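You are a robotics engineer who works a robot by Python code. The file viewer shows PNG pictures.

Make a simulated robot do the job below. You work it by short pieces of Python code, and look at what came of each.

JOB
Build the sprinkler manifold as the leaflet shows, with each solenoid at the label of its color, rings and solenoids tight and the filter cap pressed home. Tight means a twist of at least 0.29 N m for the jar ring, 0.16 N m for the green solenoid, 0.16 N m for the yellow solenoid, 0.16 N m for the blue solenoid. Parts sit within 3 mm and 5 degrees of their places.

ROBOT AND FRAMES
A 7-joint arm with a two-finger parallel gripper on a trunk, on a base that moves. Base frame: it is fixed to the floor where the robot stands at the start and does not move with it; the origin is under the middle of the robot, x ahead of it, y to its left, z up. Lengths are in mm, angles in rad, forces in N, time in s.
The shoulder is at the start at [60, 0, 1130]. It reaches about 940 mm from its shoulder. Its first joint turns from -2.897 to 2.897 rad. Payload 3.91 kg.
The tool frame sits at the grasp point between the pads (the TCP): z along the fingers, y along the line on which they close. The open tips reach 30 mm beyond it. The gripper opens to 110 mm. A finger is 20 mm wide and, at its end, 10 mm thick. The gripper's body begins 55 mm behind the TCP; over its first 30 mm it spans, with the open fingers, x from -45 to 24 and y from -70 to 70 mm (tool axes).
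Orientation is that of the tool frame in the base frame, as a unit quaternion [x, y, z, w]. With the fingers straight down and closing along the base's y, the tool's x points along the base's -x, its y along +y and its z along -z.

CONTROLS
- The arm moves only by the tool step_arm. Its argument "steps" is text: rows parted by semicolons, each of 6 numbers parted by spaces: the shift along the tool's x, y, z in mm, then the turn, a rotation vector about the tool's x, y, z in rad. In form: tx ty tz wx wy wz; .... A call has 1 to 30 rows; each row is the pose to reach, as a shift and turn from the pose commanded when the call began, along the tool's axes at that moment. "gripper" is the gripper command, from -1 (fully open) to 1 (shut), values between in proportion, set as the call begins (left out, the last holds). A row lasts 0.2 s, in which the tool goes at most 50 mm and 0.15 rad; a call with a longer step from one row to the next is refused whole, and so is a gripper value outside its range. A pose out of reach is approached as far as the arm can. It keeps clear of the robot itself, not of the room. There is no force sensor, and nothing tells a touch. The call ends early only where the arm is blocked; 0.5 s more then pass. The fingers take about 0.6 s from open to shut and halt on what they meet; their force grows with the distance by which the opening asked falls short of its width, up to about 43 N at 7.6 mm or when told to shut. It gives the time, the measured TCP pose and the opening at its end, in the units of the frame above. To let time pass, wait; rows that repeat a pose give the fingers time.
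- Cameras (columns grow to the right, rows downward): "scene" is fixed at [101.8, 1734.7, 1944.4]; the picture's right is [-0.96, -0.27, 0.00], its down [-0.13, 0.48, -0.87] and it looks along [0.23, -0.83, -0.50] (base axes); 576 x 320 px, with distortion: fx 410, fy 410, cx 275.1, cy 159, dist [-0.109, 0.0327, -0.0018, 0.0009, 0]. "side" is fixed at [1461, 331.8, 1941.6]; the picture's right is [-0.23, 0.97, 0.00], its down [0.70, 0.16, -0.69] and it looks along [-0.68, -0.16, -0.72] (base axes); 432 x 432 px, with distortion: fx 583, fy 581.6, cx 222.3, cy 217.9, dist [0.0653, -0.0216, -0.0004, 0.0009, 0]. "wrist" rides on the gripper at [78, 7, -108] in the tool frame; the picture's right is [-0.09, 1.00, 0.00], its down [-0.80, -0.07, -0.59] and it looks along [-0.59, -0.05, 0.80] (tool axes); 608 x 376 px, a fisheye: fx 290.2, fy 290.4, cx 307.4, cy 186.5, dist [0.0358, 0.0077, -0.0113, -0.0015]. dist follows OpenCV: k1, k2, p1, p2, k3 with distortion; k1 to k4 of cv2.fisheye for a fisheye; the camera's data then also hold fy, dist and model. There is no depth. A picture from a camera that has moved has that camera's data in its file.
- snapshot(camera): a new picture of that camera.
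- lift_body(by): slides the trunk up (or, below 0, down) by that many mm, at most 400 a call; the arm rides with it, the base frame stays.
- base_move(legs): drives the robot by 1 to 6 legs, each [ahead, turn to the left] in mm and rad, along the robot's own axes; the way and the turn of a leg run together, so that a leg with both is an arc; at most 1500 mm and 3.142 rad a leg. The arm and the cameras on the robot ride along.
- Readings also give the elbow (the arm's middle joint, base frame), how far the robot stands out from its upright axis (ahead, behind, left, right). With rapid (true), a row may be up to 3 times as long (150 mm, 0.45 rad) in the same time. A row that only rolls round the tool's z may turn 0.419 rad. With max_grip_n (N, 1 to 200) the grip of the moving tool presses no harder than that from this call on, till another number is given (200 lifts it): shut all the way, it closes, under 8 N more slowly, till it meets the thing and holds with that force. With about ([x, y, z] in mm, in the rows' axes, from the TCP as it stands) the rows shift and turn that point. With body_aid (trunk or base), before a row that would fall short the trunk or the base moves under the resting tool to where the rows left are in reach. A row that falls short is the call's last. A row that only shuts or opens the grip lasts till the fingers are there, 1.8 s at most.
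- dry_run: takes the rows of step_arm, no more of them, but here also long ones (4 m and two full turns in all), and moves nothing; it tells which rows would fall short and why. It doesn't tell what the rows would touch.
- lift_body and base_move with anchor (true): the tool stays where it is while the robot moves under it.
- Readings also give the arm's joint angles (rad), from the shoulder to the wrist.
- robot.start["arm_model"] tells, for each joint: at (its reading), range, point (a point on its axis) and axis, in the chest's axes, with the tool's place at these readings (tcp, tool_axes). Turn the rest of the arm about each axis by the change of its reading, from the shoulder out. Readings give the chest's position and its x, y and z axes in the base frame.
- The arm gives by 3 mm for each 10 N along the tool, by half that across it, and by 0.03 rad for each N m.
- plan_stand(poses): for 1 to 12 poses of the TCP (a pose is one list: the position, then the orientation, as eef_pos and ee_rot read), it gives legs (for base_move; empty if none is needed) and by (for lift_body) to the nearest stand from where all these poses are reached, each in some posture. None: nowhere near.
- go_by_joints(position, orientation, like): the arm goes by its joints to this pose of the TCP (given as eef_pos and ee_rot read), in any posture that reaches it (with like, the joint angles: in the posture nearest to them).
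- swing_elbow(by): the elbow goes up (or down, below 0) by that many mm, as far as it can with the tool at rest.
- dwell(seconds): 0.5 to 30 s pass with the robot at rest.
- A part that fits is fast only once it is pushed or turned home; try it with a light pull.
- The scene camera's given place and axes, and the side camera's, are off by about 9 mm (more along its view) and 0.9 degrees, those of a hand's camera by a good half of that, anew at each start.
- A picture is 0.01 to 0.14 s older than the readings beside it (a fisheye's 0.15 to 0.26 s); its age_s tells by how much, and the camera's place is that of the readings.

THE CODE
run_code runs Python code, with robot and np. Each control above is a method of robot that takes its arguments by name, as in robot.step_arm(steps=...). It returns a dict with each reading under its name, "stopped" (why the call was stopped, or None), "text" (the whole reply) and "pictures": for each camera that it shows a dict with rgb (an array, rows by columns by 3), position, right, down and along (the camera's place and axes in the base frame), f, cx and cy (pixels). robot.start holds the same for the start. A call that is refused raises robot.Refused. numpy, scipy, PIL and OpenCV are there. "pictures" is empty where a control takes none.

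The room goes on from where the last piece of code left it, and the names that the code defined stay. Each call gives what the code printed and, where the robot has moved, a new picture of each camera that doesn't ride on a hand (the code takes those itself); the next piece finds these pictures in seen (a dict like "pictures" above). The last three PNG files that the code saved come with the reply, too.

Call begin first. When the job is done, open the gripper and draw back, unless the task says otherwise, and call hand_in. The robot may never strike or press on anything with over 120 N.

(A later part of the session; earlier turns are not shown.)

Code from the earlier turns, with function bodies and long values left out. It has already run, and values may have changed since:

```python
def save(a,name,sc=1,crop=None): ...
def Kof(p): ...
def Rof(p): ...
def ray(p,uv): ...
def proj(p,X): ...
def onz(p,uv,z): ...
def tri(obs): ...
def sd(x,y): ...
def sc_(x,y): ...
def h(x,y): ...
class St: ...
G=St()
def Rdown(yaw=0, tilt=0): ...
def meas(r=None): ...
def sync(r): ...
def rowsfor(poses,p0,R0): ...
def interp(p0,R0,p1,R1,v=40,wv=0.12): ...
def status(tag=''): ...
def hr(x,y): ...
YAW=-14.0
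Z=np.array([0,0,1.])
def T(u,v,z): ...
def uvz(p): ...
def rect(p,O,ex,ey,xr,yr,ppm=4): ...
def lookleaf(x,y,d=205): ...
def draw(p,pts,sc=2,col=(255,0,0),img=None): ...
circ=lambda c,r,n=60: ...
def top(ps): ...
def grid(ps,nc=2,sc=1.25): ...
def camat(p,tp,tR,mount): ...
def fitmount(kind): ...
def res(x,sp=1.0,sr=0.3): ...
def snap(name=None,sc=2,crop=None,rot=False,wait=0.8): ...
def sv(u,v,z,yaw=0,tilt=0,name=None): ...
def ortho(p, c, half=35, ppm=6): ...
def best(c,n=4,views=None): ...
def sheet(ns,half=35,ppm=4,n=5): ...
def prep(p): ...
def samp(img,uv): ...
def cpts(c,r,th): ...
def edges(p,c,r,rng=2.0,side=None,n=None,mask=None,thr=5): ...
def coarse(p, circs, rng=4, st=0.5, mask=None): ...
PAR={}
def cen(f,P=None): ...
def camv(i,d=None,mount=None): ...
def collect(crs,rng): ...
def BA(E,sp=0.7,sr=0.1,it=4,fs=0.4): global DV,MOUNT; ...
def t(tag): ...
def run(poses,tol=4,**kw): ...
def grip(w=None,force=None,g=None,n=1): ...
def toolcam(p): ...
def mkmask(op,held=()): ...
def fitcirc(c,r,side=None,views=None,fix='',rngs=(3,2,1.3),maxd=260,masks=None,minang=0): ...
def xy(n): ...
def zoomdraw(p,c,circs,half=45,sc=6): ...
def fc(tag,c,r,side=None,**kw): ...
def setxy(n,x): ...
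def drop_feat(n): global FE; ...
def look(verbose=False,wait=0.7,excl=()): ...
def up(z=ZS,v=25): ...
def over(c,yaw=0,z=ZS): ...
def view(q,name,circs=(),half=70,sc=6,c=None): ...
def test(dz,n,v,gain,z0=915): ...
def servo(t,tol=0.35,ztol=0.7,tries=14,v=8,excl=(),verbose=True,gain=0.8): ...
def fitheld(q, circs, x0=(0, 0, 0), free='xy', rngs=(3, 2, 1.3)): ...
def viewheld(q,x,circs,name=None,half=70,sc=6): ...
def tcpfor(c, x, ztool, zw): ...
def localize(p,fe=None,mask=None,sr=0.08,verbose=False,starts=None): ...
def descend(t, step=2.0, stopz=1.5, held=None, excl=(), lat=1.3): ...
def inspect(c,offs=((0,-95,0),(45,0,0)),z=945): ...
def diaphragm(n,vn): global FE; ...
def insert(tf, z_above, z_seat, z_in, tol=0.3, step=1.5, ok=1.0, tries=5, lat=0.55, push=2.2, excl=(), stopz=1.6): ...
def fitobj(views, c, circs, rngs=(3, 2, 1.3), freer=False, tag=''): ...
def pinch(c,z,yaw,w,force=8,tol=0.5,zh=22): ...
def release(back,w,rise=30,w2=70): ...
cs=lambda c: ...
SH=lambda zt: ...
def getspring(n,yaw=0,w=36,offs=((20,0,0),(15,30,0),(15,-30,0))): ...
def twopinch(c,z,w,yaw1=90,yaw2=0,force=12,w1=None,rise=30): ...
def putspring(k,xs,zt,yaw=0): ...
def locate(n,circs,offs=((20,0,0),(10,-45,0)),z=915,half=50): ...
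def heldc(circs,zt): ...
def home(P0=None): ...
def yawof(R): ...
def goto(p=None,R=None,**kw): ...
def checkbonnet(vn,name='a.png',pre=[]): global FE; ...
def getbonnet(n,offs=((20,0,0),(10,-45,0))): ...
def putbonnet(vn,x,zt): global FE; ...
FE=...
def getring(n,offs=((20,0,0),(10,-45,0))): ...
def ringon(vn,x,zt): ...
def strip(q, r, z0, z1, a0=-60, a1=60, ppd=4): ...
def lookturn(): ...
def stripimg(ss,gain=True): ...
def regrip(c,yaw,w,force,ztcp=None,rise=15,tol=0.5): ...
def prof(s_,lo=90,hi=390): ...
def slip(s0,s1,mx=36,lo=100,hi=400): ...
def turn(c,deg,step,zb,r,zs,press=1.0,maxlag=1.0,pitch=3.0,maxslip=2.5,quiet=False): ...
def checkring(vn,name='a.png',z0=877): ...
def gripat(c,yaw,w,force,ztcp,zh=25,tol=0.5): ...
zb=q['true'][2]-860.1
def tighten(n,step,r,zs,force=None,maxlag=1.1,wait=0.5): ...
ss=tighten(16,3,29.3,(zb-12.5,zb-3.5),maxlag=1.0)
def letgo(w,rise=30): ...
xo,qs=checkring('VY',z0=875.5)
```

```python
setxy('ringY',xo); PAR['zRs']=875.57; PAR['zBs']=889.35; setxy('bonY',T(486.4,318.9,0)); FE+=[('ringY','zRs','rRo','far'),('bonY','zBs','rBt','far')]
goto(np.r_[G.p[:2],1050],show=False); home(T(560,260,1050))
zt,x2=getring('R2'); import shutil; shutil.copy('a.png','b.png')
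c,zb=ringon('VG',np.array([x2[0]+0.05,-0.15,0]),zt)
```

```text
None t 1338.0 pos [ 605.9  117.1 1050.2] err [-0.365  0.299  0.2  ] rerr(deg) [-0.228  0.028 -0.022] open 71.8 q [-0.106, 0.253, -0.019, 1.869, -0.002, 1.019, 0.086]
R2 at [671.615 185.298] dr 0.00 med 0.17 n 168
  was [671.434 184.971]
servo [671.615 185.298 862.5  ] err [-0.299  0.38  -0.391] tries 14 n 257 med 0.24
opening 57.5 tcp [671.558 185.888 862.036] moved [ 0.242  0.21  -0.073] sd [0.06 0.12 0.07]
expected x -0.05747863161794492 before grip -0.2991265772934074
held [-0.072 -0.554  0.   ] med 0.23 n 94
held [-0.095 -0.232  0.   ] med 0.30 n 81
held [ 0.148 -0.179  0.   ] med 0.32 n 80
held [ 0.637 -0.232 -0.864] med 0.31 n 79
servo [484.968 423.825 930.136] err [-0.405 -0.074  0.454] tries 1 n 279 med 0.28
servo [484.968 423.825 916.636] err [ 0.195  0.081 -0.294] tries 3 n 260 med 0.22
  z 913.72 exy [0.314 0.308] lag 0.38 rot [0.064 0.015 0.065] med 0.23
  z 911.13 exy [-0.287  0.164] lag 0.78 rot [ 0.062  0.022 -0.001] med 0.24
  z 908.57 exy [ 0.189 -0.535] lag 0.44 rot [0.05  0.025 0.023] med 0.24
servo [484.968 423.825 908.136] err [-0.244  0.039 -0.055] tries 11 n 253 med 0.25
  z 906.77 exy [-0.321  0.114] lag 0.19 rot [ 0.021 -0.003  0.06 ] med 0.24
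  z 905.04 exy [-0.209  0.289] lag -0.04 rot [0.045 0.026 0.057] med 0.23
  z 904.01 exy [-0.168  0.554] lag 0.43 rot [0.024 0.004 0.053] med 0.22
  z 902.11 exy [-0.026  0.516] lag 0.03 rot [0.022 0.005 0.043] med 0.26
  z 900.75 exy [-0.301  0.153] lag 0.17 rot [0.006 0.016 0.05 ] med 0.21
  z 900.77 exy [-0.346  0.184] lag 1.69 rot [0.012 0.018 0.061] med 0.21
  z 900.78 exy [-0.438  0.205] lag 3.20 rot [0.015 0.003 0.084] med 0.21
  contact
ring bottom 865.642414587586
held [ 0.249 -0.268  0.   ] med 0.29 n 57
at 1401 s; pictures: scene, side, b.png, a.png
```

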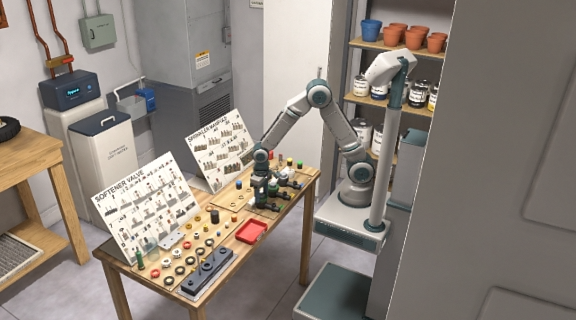

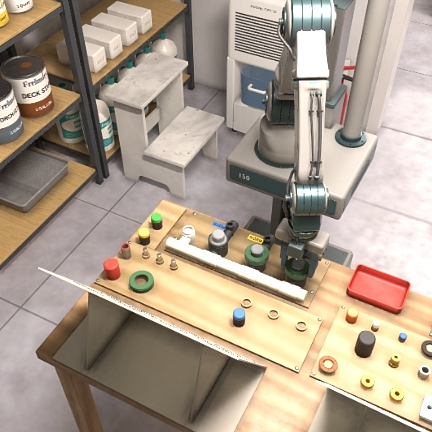

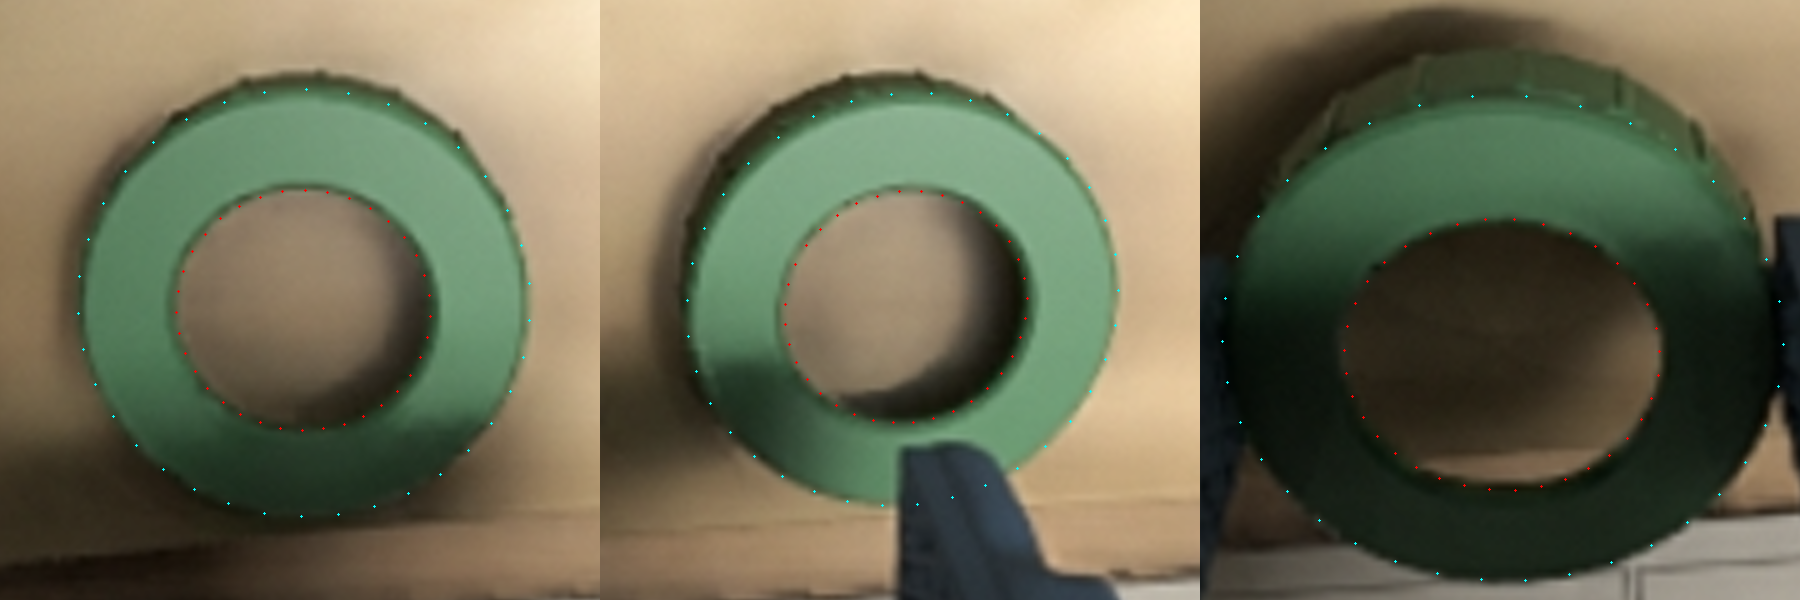

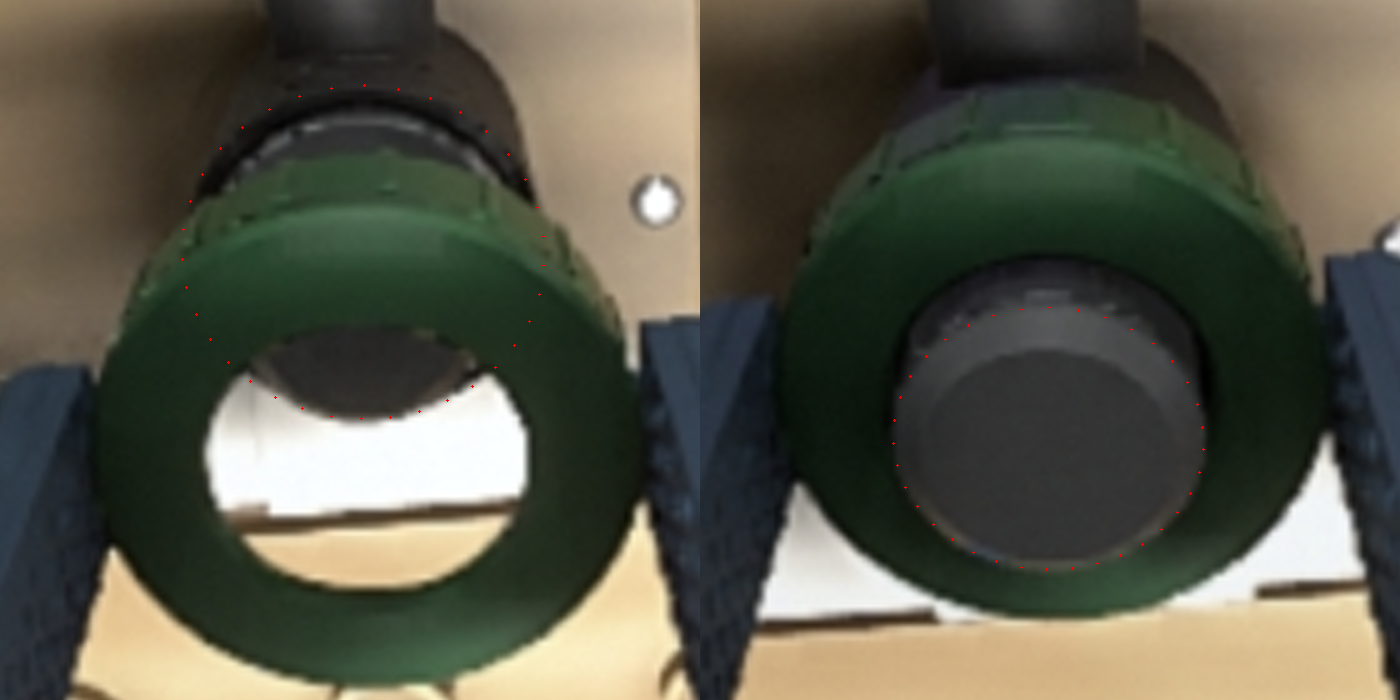

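```python
def spin(c,deg,step,pitch=2.1,press=1.0,maxlag=0.7,r=29.3,zs=(23,32)):
    # clockwise run-down; returns degrees done and whether it resisted
    y=yawof(G.R); n=int(round(deg/step)); q=G.q; out=[]; s0=strip(q,r,*zs)
    for k in range(n):
        y-=step; zc=q['true'][2]-G.dz0-press-pitch*step/360; zc=np.clip(zc,G.p[2]-0.5,G.p[2]+(2.5 if k==0 else 0.4))
        goto(np.r_[c[:2]-G.dxy,zc],Rdown(YAW+y),wv=0.14,show=False); q=lookturn(); s1=strip(q,r,*zs); sl,cc=slip(s0,s1); s0=s1
        out.append((y,q['true'][2],np.linalg.norm((q['true']-c)[:2]),q['d'][5],q['rr'][2],sl,q['open']))
        if min(q['d'][5],q['rr'][2])>maxlag: break
    o=np.array(out); print('to yaw %.0f'%y,'z',o[::3,1].round(1),'last %.2f'%o[-1,1],'exy max %.1f'%o[:,2].max(),'\n  twist',((o[:,3]+o[:,4])/2).round(1),'\n  slip',o[:,5].round(1),'open',o[0,6],o[-1,6],'q7 %.2f'%q['q'][6])
    return (k+1)*step,k<n-1 or min(q['d'][5],q['rr'][2])>maxlag
G.dxy=G.d[:2].copy()*0.5; G.dz0=G.d[2]-3.0; print(G.d)
tot,res_=spin(c,135,15,press=1.4)
for k in range(2):
    if res_: break
    regrip(c,135,70,20,ztcp=max(G.q['true'][2],896.8)); a,res_=spin(c,270,15,press=0.8); tot+=a
print(tot,res_,G.last['joint angles']); view(G.q,'b.png',[],half=80,sc=4)
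```

```text
[-1.948  1.076  3.01 ]
to yaw -135 z [900.7 900.6 900.6] last 900.05 exy max 0.5 
  twist [ 0.1 -0.1 -0.2 -0.2 -0.  -0.2 -0.1 -0.3  0. ] 
  slip [ 0.2  0.   0.  -0.2 -0.2  0.   0.   0.   0. ] open 57.4 57.4 q7 2.46
servo [484.77  423.675 900.051] err [ 0.099 -0.2    0.018] tries 1 n 200 med 0.25
regrip open 57.4 exy [0.17 0.  ] z 900.05 twist vis 0.06 read 0.08
to yaw -135 z [899.6 899.5 898.7 898.9 899.1 899.1] last 898.30 exy max 1.3 
  twist [-0.   0.1 -0.  -0.1 -0.1  0.1 -0.1  0.2  0.1  0.   0.1 -0.1  0.2  0.1  0.1  0.1 -0.   0. ] 
  slip [0. 0. 0. 0. 0. 0. 0. 0. 0. 0. 0. 0. 0. 0. 0. 0. 0. 0.] open 57.2 57.2 q7 2.39
servo [484.77  423.675 898.301] err [-0.279 -0.141 -0.111] tries 2 n 191 med 0.22
regrip open 57.1 exy [0.04 0.36] z 897.97 twist vis 0.07 read 0.08
to yaw -135 z [897.6 897.4 896.7 896.5 896.8 896.9] last 896.51 exy max 0.8 
  twist [ 0.3  0.1  0.3 -0.1 -0.2 -0.  -0.1 -0.   0.4  0.1 -0.   0.  -0.  -0.1 -0.2  0.   0.  -0. ] 
  slip [ 0.  -0.2  0.   0.   0.   0.   0.   0.   0.   0.   0.   0.   0.   0.   0.   0.   0.   0. ] open 57.1 57.1 q7 2.32
675 False [-1.089, 0.565, -0.719, 2.112, 0.597, 0.672, 2.316]
at 1500 s; pictures: scene, side, b.png
```

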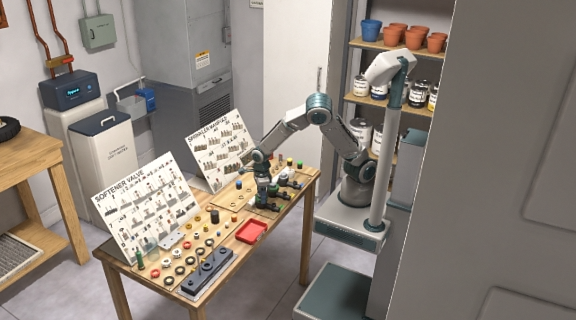

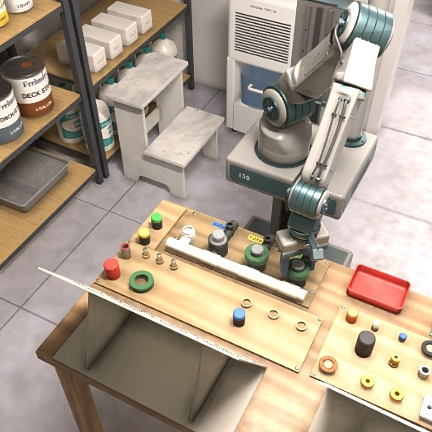

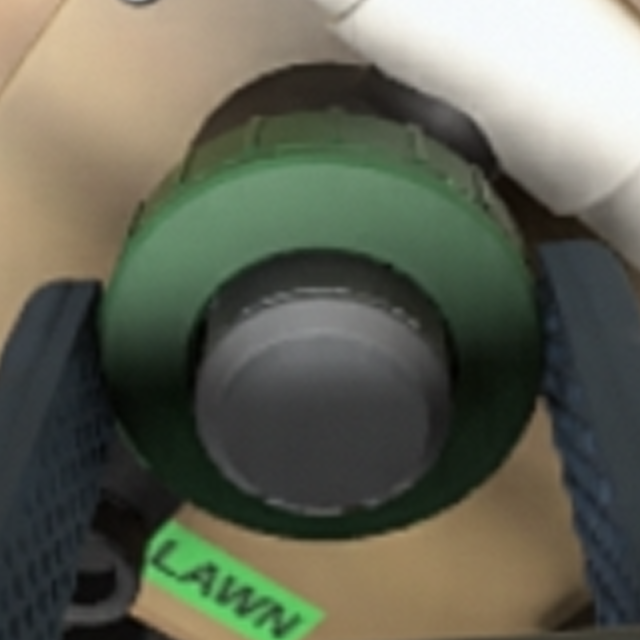

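```python
for k in range(3):
    if res_: break
    regrip(c,135,70,27,ztcp=max(G.q['true'][2],897.3 if k==0 else 896.5)); a,res_=spin(c,270,15 if tot<800 else 7.5,press=0.6,maxlag=0.6); tot+=a
print(tot,res_,G.last['joint angles']); view(G.q,'b.png',[],half=80,sc=4)
```

```text
servo [484.77  423.675 897.3  ] err [ 0.271 -0.046  0.379] tries 2 n 194 med 0.21
regrip open 57.7 exy [0.29 0.  ] z 897.67 twist vis -0.13 read -0.08
to yaw -135 z [897.3 897.2 896.2 896.3 896.5 896.4] last 895.96 exy max 1.1 
  twist [-0.2  0.1  0.   0.1  0.3  0.1  0.3 -0.  -0.  -0.1  0.2  0.1  0.  -0.  -0.2 -0.1 -0.2 -0.2] 
  slip [0. 0. 0. 0. 0. 0. 0. 0. 0. 0. 0. 0. 0. 0. 0. 0. 0. 0.] open 57.6 57.6 q7 2.27
servo [484.77  423.675 896.5  ] err [-0.034 -0.156 -0.128] tries 3 n 196 med 0.26
regrip open 57.4 exy [0.04 0.23] z 896.96 twist vis -0.01 read -0.08
note: off by [0.047 0.56  1.494] deg 1.6
to yaw -60 z [896.7 896.8 896.6 896.1 895.7 895.7 895.1 895.4 895.4] last 895.35 exy max 1.5 
  twist [ 0.2  0.1  0.1 -0.2  0.   0.2  0.1  0.1 -0.   0.2 -0.   0.1  0.2  0.   0.1  0.   0.   0.1  0.1  0.2  0.2  0.3  0.4  0.3  0.5  0.7] 
  slip [ 0.   0.  -0.2  0.   0.   0.   0.   0.   0.   0.   0.   0.   0.   0.   0.   0.  -0.2  0.   0.  -0.2 -3.5 -6.5 -0.8 -0.2 -0.5 -0.5] open 57.4 55.5 q7 1.13
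1140.0 True [-0.942, 0.515, -0.536, 2.108, 0.447, 0.63, 1.126]
at 1594 s; pictures: scene, side, b.png
```

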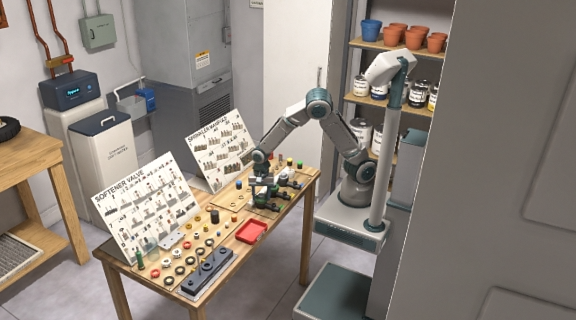

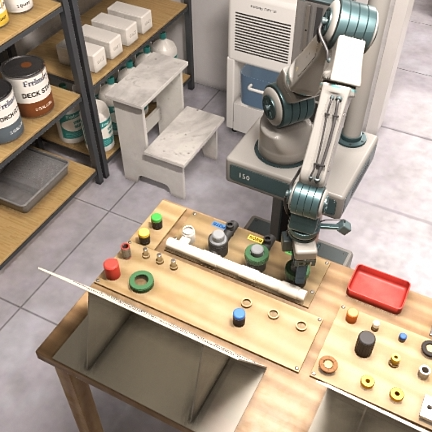

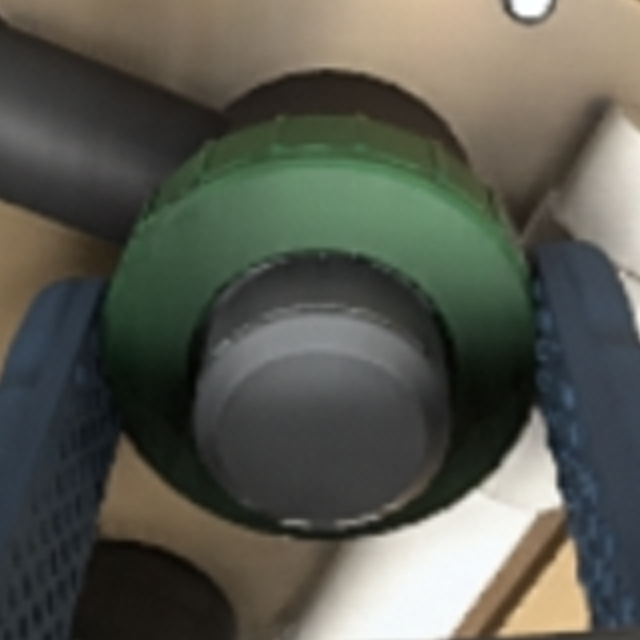

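```python
ss=tighten(12,3,29.3,(23,32),maxlag=0.95)
letgo(72)
xo,qs=checkring('VG',z0=875.5)
```

```text
note: off by [-0.074  0.633  1.494] deg 1.5
yaw -63.0 z 895.36 twist at stop 1.54, later 0.83/0.81 slip -0.25 (0.94) turned 2.8 open 55.6
note: off by [-0.098  0.73   1.494] deg 1.9
yaw -66.0 z 895.38 twist at stop 1.93, later 0.96/0.87 slip 0.00 (0.98) turned 5.8 open 55.6
note: off by [-0.122  0.827  1.394] deg 2.0
yaw -69.0 z 895.32 twist at stop 2.01, later 1.15/1.03 slip 0.00 (0.97) turned 8.8 open 55.7
spring-back deg: vis 1.19 read 1.06 -> about 0.65 N m
ring outer [484.633 423.75  875.613] r 29.09 med 0.20 n 151
ring inner [484.922 423.979 875.106] r 16.29 med 0.47 n 119
dome [485.085 423.442 889.383] r 15.35 med 0.18 n 122
[484.77  423.675   0.   ]
at 1609 s; pictures: scene, side, a.png
```

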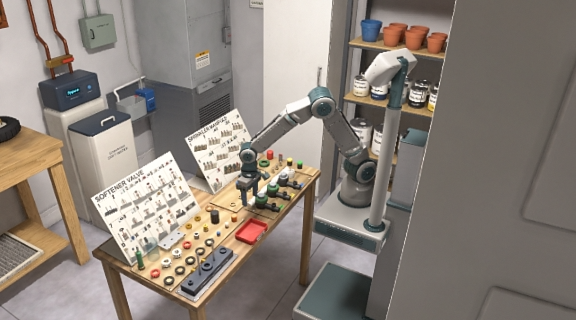

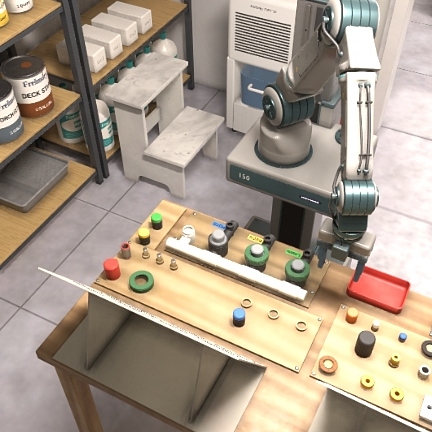

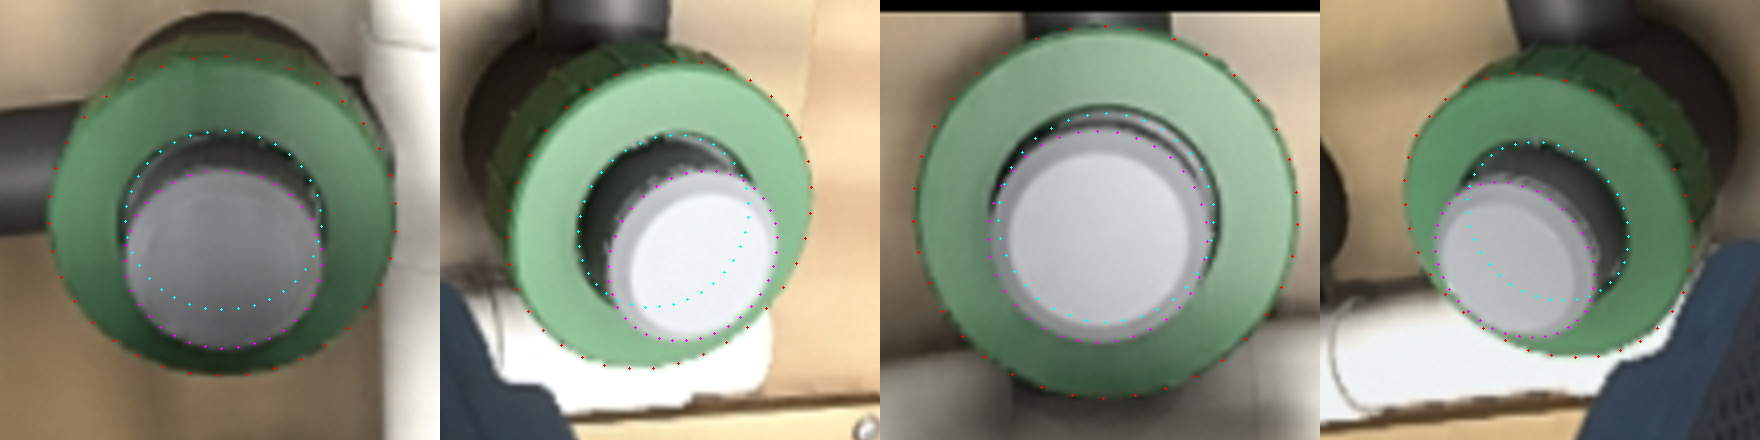

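```python
setxy('ringG',xo); setxy('bonG',T(485.08,423.44,0)); FE+=[('ringG','zRs','rRo','far'),('bonG','zBs','rBt','far')]
goto(np.r_[G.p[:2],1050],show=False); home(T(560,260,1050))
zt,x2=getring('R1',((20,0,0),(10,45,0))); shutil.copy('a.png','b.png')
c,zb=ringon('VB',np.array([x2[0]+0.05,-0.15,0]),zt)
```

```text
None t 1612.8 pos [ 606.2  116.  1049.5] err [-0.065 -0.801 -0.5  ] rerr(deg) [ 0.014  0.114 -0.009] open 71.7 q [-0.108, 0.257, -0.026, 1.869, 0.009, 1.019, 0.075]
R1 at [665.487 102.815] dr 0.00 med 0.30 n 159
  was [666.161 102.488]
servo [665.487 102.815 862.5  ] err [-0.178  0.301 -0.133] tries 12 n 67 med 0.28
opening 57.7 tcp [665.458 103.446 862.272] moved [ 0.149  0.331 -0.096] sd [0.08 0.21 0.26]
expected x -0.02917745967879056 before grip -0.17768033155965926
held [-1.151 -0.622  0.   ] med 0.24 n 95
held [-1.14  -0.205  0.   ] med 0.27 n 84
held [-0.927 -0.131  0.   ] med 0.32 n 78
held [-0.513 -0.092 -0.714] med 0.26 n 78
servo [486.525 213.9   930.372] err [-0.679 -0.371  0.053] tries 3 n 396 med 0.21
servo [486.525 213.9   916.872] err [-0.139 -0.224  0.211] tries 6 n 370 med 0.22
  z 913.08 exy [ 0.241 -0.459] lag -1.00 rot [ 0.05   0.001 -0.067] med 0.21
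  z 910.63 exy [ 0.326 -0.538] lag -0.45 rot [ 0.102  0.002 -0.05 ] med 0.23
  z 908.20 exy [ 0.349 -0.368] lag -0.17 rot [ 0.114  0.024 -0.034] med 0.22
servo [486.525 213.9   908.372] err [ 0.155 -0.104 -0.262] tries 7 n 327 med 0.21
  z 906.78 exy [0.371 0.018] lag 0.17 rot [ 0.089  0.014 -0.048] med 0.22
  z 904.97 exy [0.7   0.097] lag -0.14 rot [ 0.129  0.045 -0.03 ] med 0.22
  z 903.29 exy [0.832 0.098] lag -0.32 rot [ 0.144  0.05  -0.032] med 0.23
  z 902.19 exy [0.731 0.018] lag 0.08 rot [ 0.156  0.063 -0.012] med 0.22
  z 900.74 exy [ 0.446 -0.2  ] lag 0.13 rot [ 0.159  0.063 -0.002] med 0.23
  z 900.74 exy [ 0.45  -0.153] lag 1.63 rot [0.064 0.052 0.019] med 0.23
  z 900.71 exy [ 0.464 -0.169] lag 3.10 rot [0.058 0.032 0.045] med 0.22
  contact
ring bottom 865.3408271094743
held [-0.335 -0.198  0.   ] med 0.28 n 55
at 1676 s; pictures: scene, side, b.png, a.png
```

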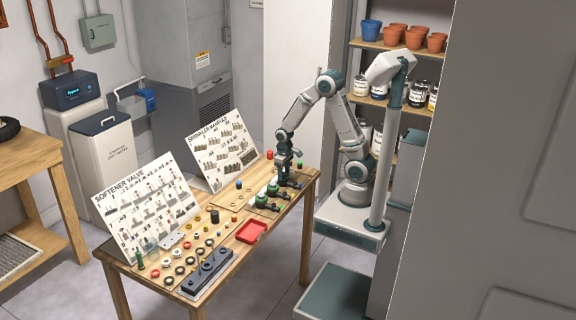

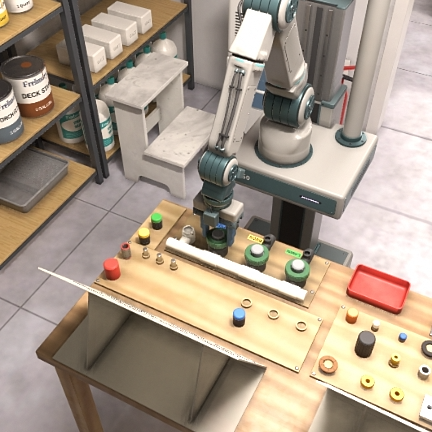

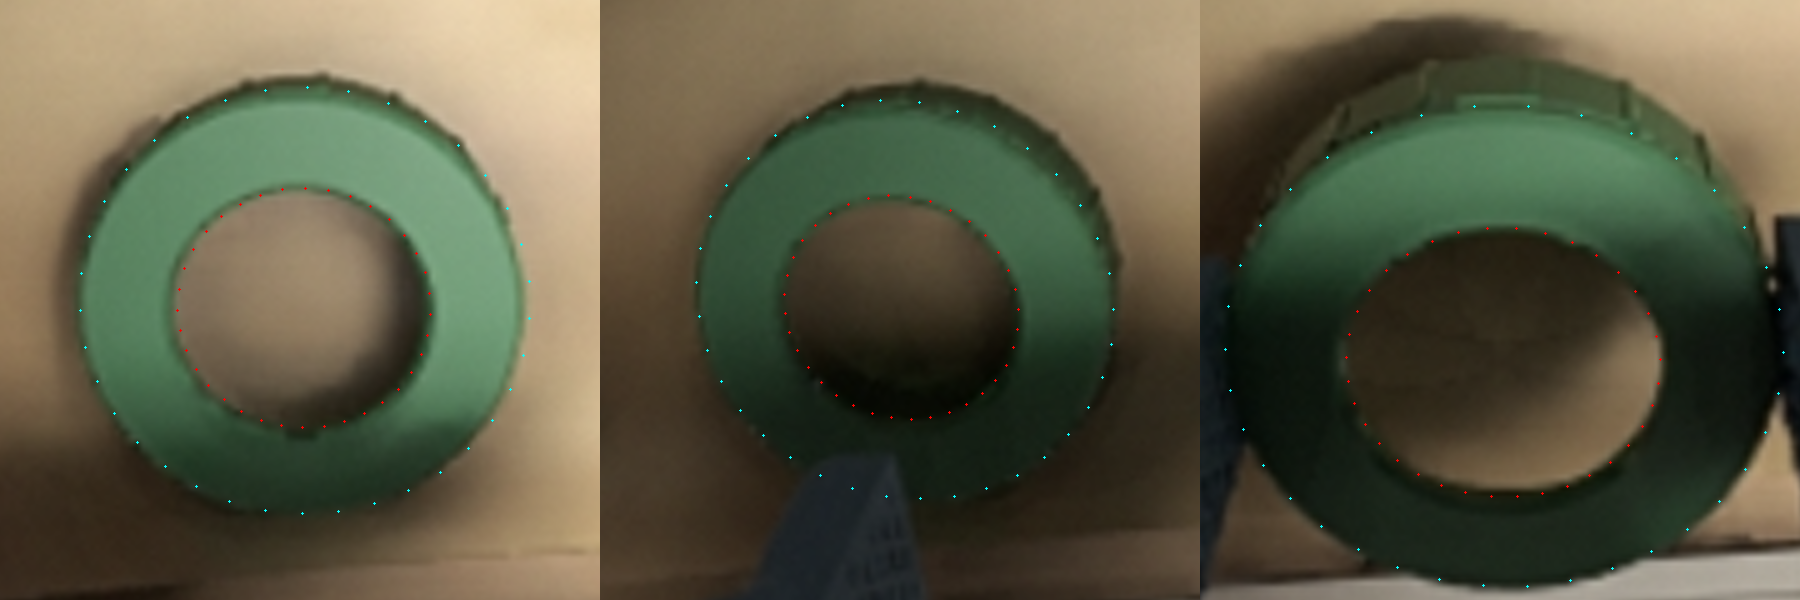

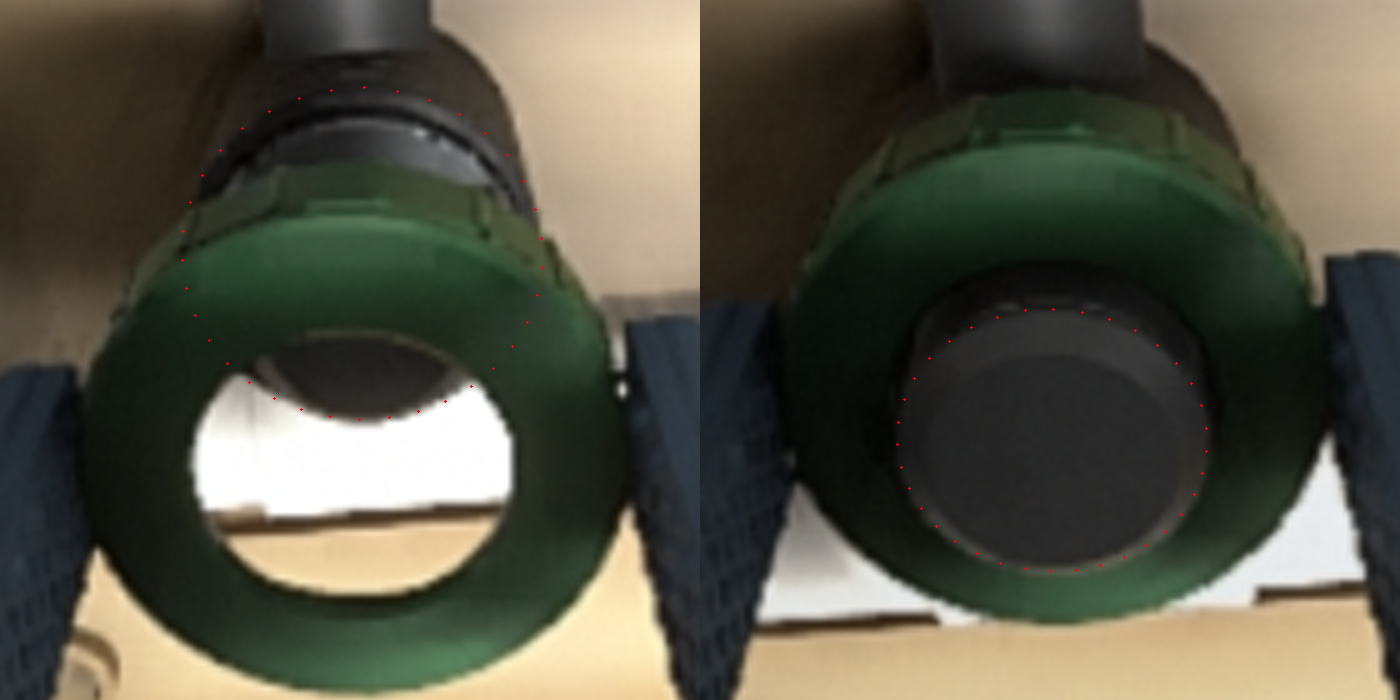

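```python
G.dxy=G.d[:2].copy()*0.5; G.dz0=G.d[2]-2.8; print(G.d)
tot,res_=spin(c,135,15,press=1.4)
for k in range(2):
    if res_: break
    regrip(c,135,70,20,ztcp=max(G.q['true'][2],896.8)); a,res_=spin(c,270,15,press=0.8); tot+=a
print(tot,res_,G.last['joint angles']); view(G.q,'b.png',[],half=80,sc=4)
```

```text
[-0.29   0.3    2.774]
to yaw -135 z [900.6 899.9 900.1] last 899.84 exy max 0.6 
  twist [ 0.3  0.1  0.1  0.2  0.2  0.4  0.2 -0.1 -0.1] 
  slip [0. 0. 0. 0. 0. 0. 0. 0. 0.] open 57.7 57.7 q7 1.89
servo [487.402 213.75  899.844] err [-0.245  0.084 -0.002] tries 2 n 129 med 0.23
regrip open 57.3 exy [-0.5  0.3] z 899.44 twist vis 0.03 read 0.08
to yaw -135 z [899.9 899.6 899.7 899.6 899.  899.3] last 899.00 exy max 0.9 
  twist [ 0.1  0.2  0.1  0.   0.   0.1  0.2  0.2  0.1 -0.1 -0.1 -0.3 -0.  -0.1  0.2  0.1 -0.   0.1] 
  slip [-0.2  0.   0.   0.   0.   0.  -0.2  0.   0.  -0.2  0.   0.   0.   0.   0.   0.   0.   0. ] open 57.1 57.1 q7 1.80
servo [487.402 213.75  899.004] err [-0.096  0.35  -0.199] tries 2 n 125 med 0.18
regrip open 57.5 exy [-0.33 -0.19] z 899.26 twist vis -0.01 read 0.02
to yaw -135 z [899.3 899.1 899.1 899.  898.4 898.6] last 898.34 exy max 0.6 
  twist [ 0.2  0.2 -0.1 -0.1 -0.   0.1 -0.  -0.1  0.1 -0.1 -0.1 -0.1 -0.1 -0.2  0.2 -0.1  0.2 -0.1] 
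  slip [ 0.   0.   0.   0.   0.   0.   0.   0.   0.2  0.   0.   0.  -0.2 -0.2  0.   0.   0.   0. ] open 57.2 57.4 q7 1.72
675 False [-0.693, 0.504, -0.833, 2.264, 0.653, 0.623, 1.724]
at 1776 s; pictures: scene, side, b.png
```

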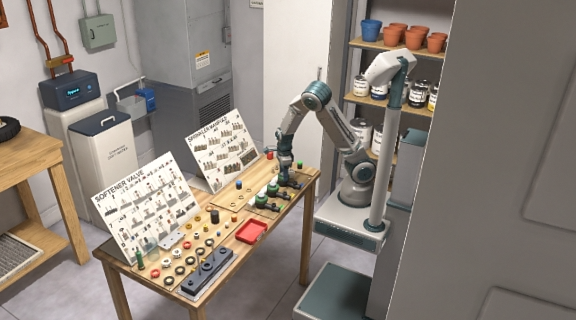

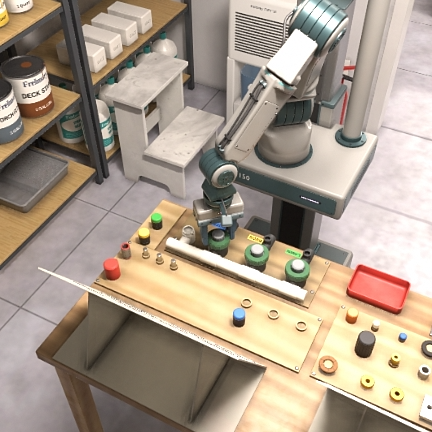

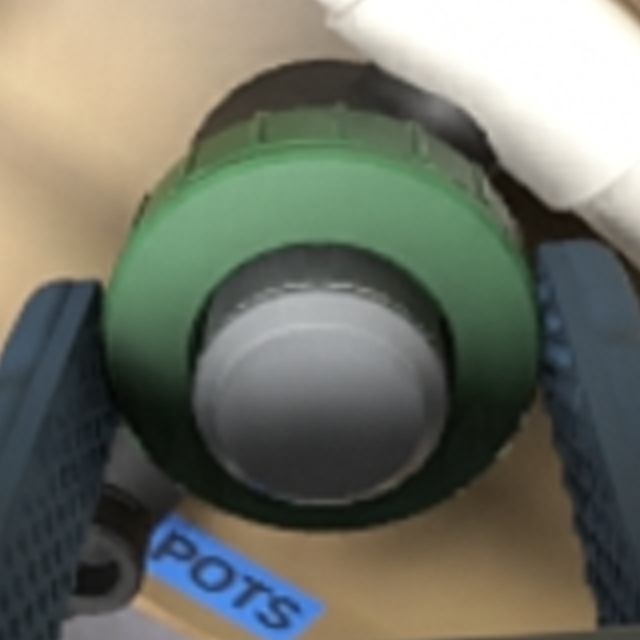

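```python
fitheld(G.q,[(G.q['true'][2]-877.6,PAR['rRo'],'far')],(0,-0.15,0),free='z')
for k in range(3):
    if res_: break
    regrip(c,135,70,27,ztcp=897.3 if k==0 else 896.3); a,res_=spin(c,270,15 if tot<800 else 7.5,press=0.7,maxlag=0.6); tot+=a
print(tot,res_,G.last['joint angles']); view(G.q,'b.png',[],half=80,sc=4)
```

```text
held [ 0.    -0.15  -0.136] med 0.20 n 27
servo [487.402 213.75  897.3  ] err [ 0.396 -0.1   -0.099] tries 11 n 129 med 0.20
regrip open 57.4 exy [-0.12 -0.33] z 897.02 twist vis -0.28 read -0.18
to yaw -135 z [896.8 896.7 896.8 896.7 896.2 896.1] last 896.09 exy max 0.5 
  twist [-0.2 -0.1 -0.2 -0.   0.1  0.  -0.  -0.   0.  -0.1 -0.1 -0.  -0.2 -0.1  0.1  0.3  0.4  0.2] 
  slip [-0.2  0.  -0.2  0.   0.   0.2  0.   0.   0.   0.   0.   0.   0.   0.   0.   0.   0.   0. ] open 57.4 57.4 q7 1.61
servo [487.402 213.75  896.3  ] err [ 0.472 -0.016 -0.006] tries 2 n 128 med 0.22
regrip open 57.3 exy [-0.14 -0.49] z 896.35 twist vis -0.04 read 0.18
note: off by [1.827 1.47  0.088] deg 1.7
to yaw -105 z [896.2 896.1 895.8 895.7 896.  895.9 896.1 895.7 895.7 895.9 895.4] last 895.31 exy max 1.4 
  twist [ 0.3  0.2  0.   0.2  0.2  0.2  0.2  0.   0.1 -0.1  0.1  0.1 -0.1  0.2  0.3  0.3  0.1  0.   0.1  0.4  0.4  0.2  0.2  0.3  0.3  0.5  0.5  0.5  0.6  0.6 -0.
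  0.9] 
  slip [ 0.   0.   0.   0.   0.   0.   0.   0.   0.   0.   0.   0.   0.   0.   0.   0.   0.   0.   0.   0.  -0.2 -5.8 -7.2 -0.2 -0.5 -0.5 -0.2 -3.8 -7.2 -6.2 -8.2
 -4.2] open 57.3 56.0 q7 1.11
1185.0 True [-0.738, 0.543, -0.894, 2.267, 0.735, 0.646, 1.112]
at 1889 s; pictures: scene, side, b.png
```

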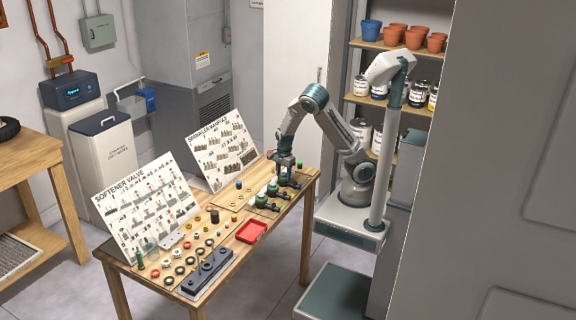

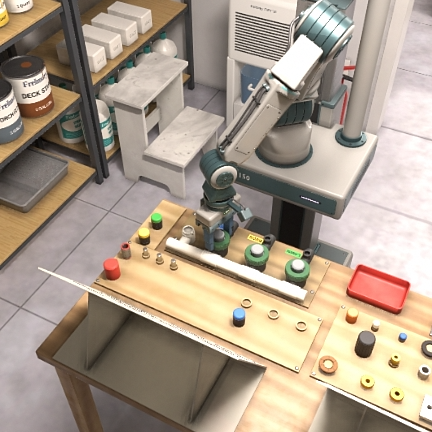

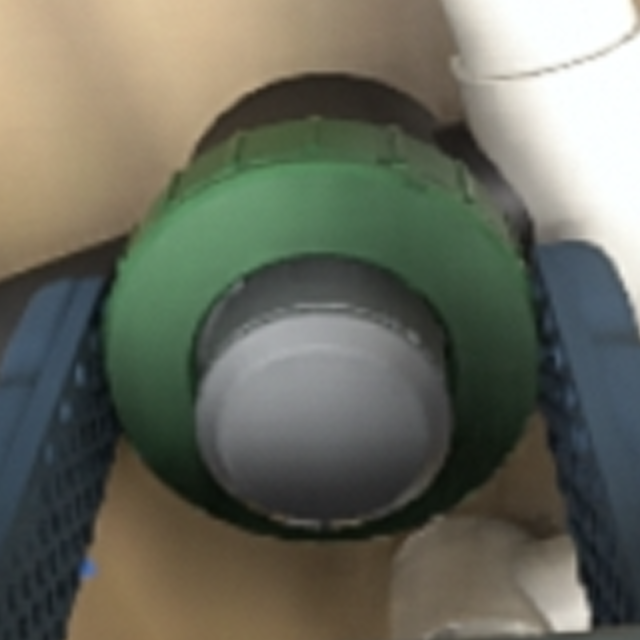

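```python
ss=tighten(14,3,29.3,(23,32),force=36,maxlag=1.0)
letgo(72)
xo,qs=checkring('VB',z0=875.5)
```

```text
open 55.6
note: off by [ 1.948  1.397 -0.012] deg 1.9
yaw -108.0 z 895.53 twist at stop 1.84, later 1.09/0.82 slip -0.25 (0.95) turned 2.8 open 55.6
note: off by [ 1.924  1.081 -0.012] deg 2.2
yaw -111.0 z 895.48 twist at stop 2.13, later 1.29/1.05 slip -0.50 (0.88) turned 5.2 open 55.8
spring-back deg: vis 1.23 read 1.02 -> about 0.66 N m
ring outer [487.509 214.122 875.016] r 29.09 med 0.30 n 142
ring inner [488.522 213.885 874.37 ] r 16.29 med 0.32 n 125
dome [487.857 214.05  888.946] r 15.35 med 0.19 n 115
[487.402 213.75    0.   ]
at 1905 s; pictures: scene, side, a.png
```

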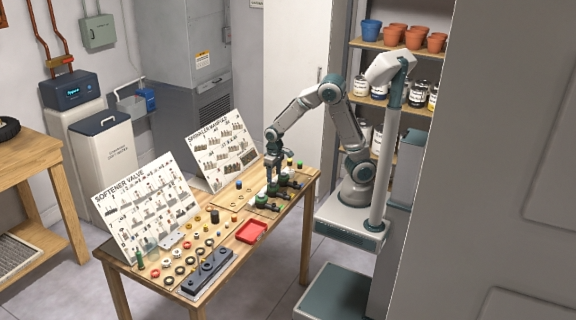

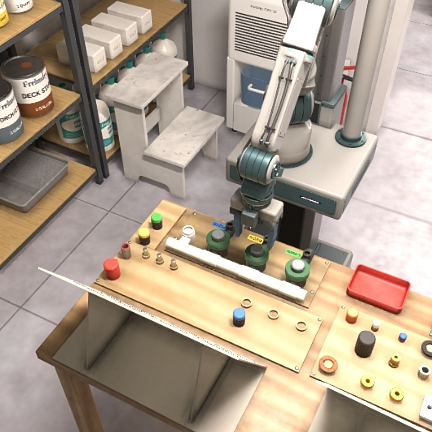

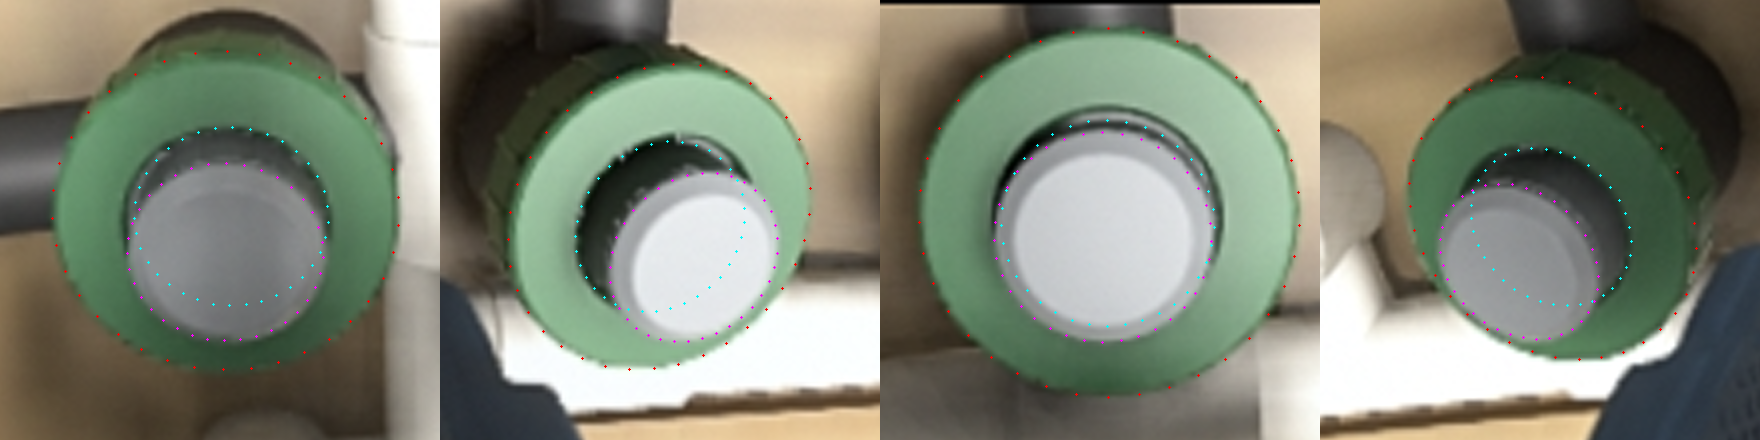

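```python
setxy('ringB',T(487.3,213.85,0)); setxy('bonB',T(487.7,213.95,0)); FE+=[('ringB','zRs','rRo','far'),('bonB','zBs','rBt','far')]
goto(np.r_[G.p[:2],1050],show=False); home(T(520,260,1050)); grip(90)
PV=[]
for u,v,z,y in [(455,423,935,0),(430,370,935,0),(455,318,935,0),(430,265,935,0),(455,213,935,0),(440,160,935,0),(520,127,935,0),(500,80,935,0),(500,150,935,90),(425,240,935,90),(425,350,935,90),(425,450,935,90),(425,390,935,-90),(425,290,935,-90),(425,190,935,-90),(490,100,935,-90),(610,100,920,-45),(615,104,915,0),(590,130,915,60)]:
    goto(T(u,v,z),Rdown(YAW+y),show=False); G.d=np.zeros(3); PV.append(look())
print([(q['n'],round(q['med'],2)) for q in PV])
def zs(n,ii,z,circs,half=30,sc=6): return np.hstack([zoomdraw(PV[i],xy(n)+z*Z,[(xy(n)+a*Z,r) for a,r in circs],half,sc) for i in ii])
pc=[(862.48,6.33),(862.48,10.33)]
save(np.vstack([zs('portY',(2,1,3,10,13),858,pc),zs('portB',(4,3,5,9,14),858,pc),zs('P2',(16,17,18,8,15),842,[(854.65,5.39),(834,8)])]),'a.png')
save(np.hstack([zoomdraw(PV[i],xy('WS')+858*Z,[],40,5) for i in(6,7,8,15)]),'b.png')
```

```text
None t 1907.9 pos [ 567.7  125.5 1050.9] err [ 0.247 -0.978  0.9  ] rerr(deg) [-0.256 -0.2   -0.022] open 72.0 q [-0.169, 0.159, -0.08, 2.0, 0.012, 0.979, 0.079]
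[(301, np.float64(0.23)), (218, np.float64(0.22)), (288, np.float64(0.23)), (265, np.float64(0.23)), (334, np.float64(0.24)), (229, np.float64(0.27)), (318, np.float64(0.23)), (329, np.float64(0.25)), (120, np.float64(0.3)), (194, np.float64(0.22)), (224, np.float64(0.22)), (217, np.float64(0.21)), (298, np.float64(0.21)), (273, np.float64(0.24)), (166, np.float64(0.23)), (131, np.float64(0.24)), (209, np.float64(0.16)), (148, np.float64(0.32)), (245, np.float64(0.32))]
at 1951 s; pictures: scene, side, a.png, b.png
```

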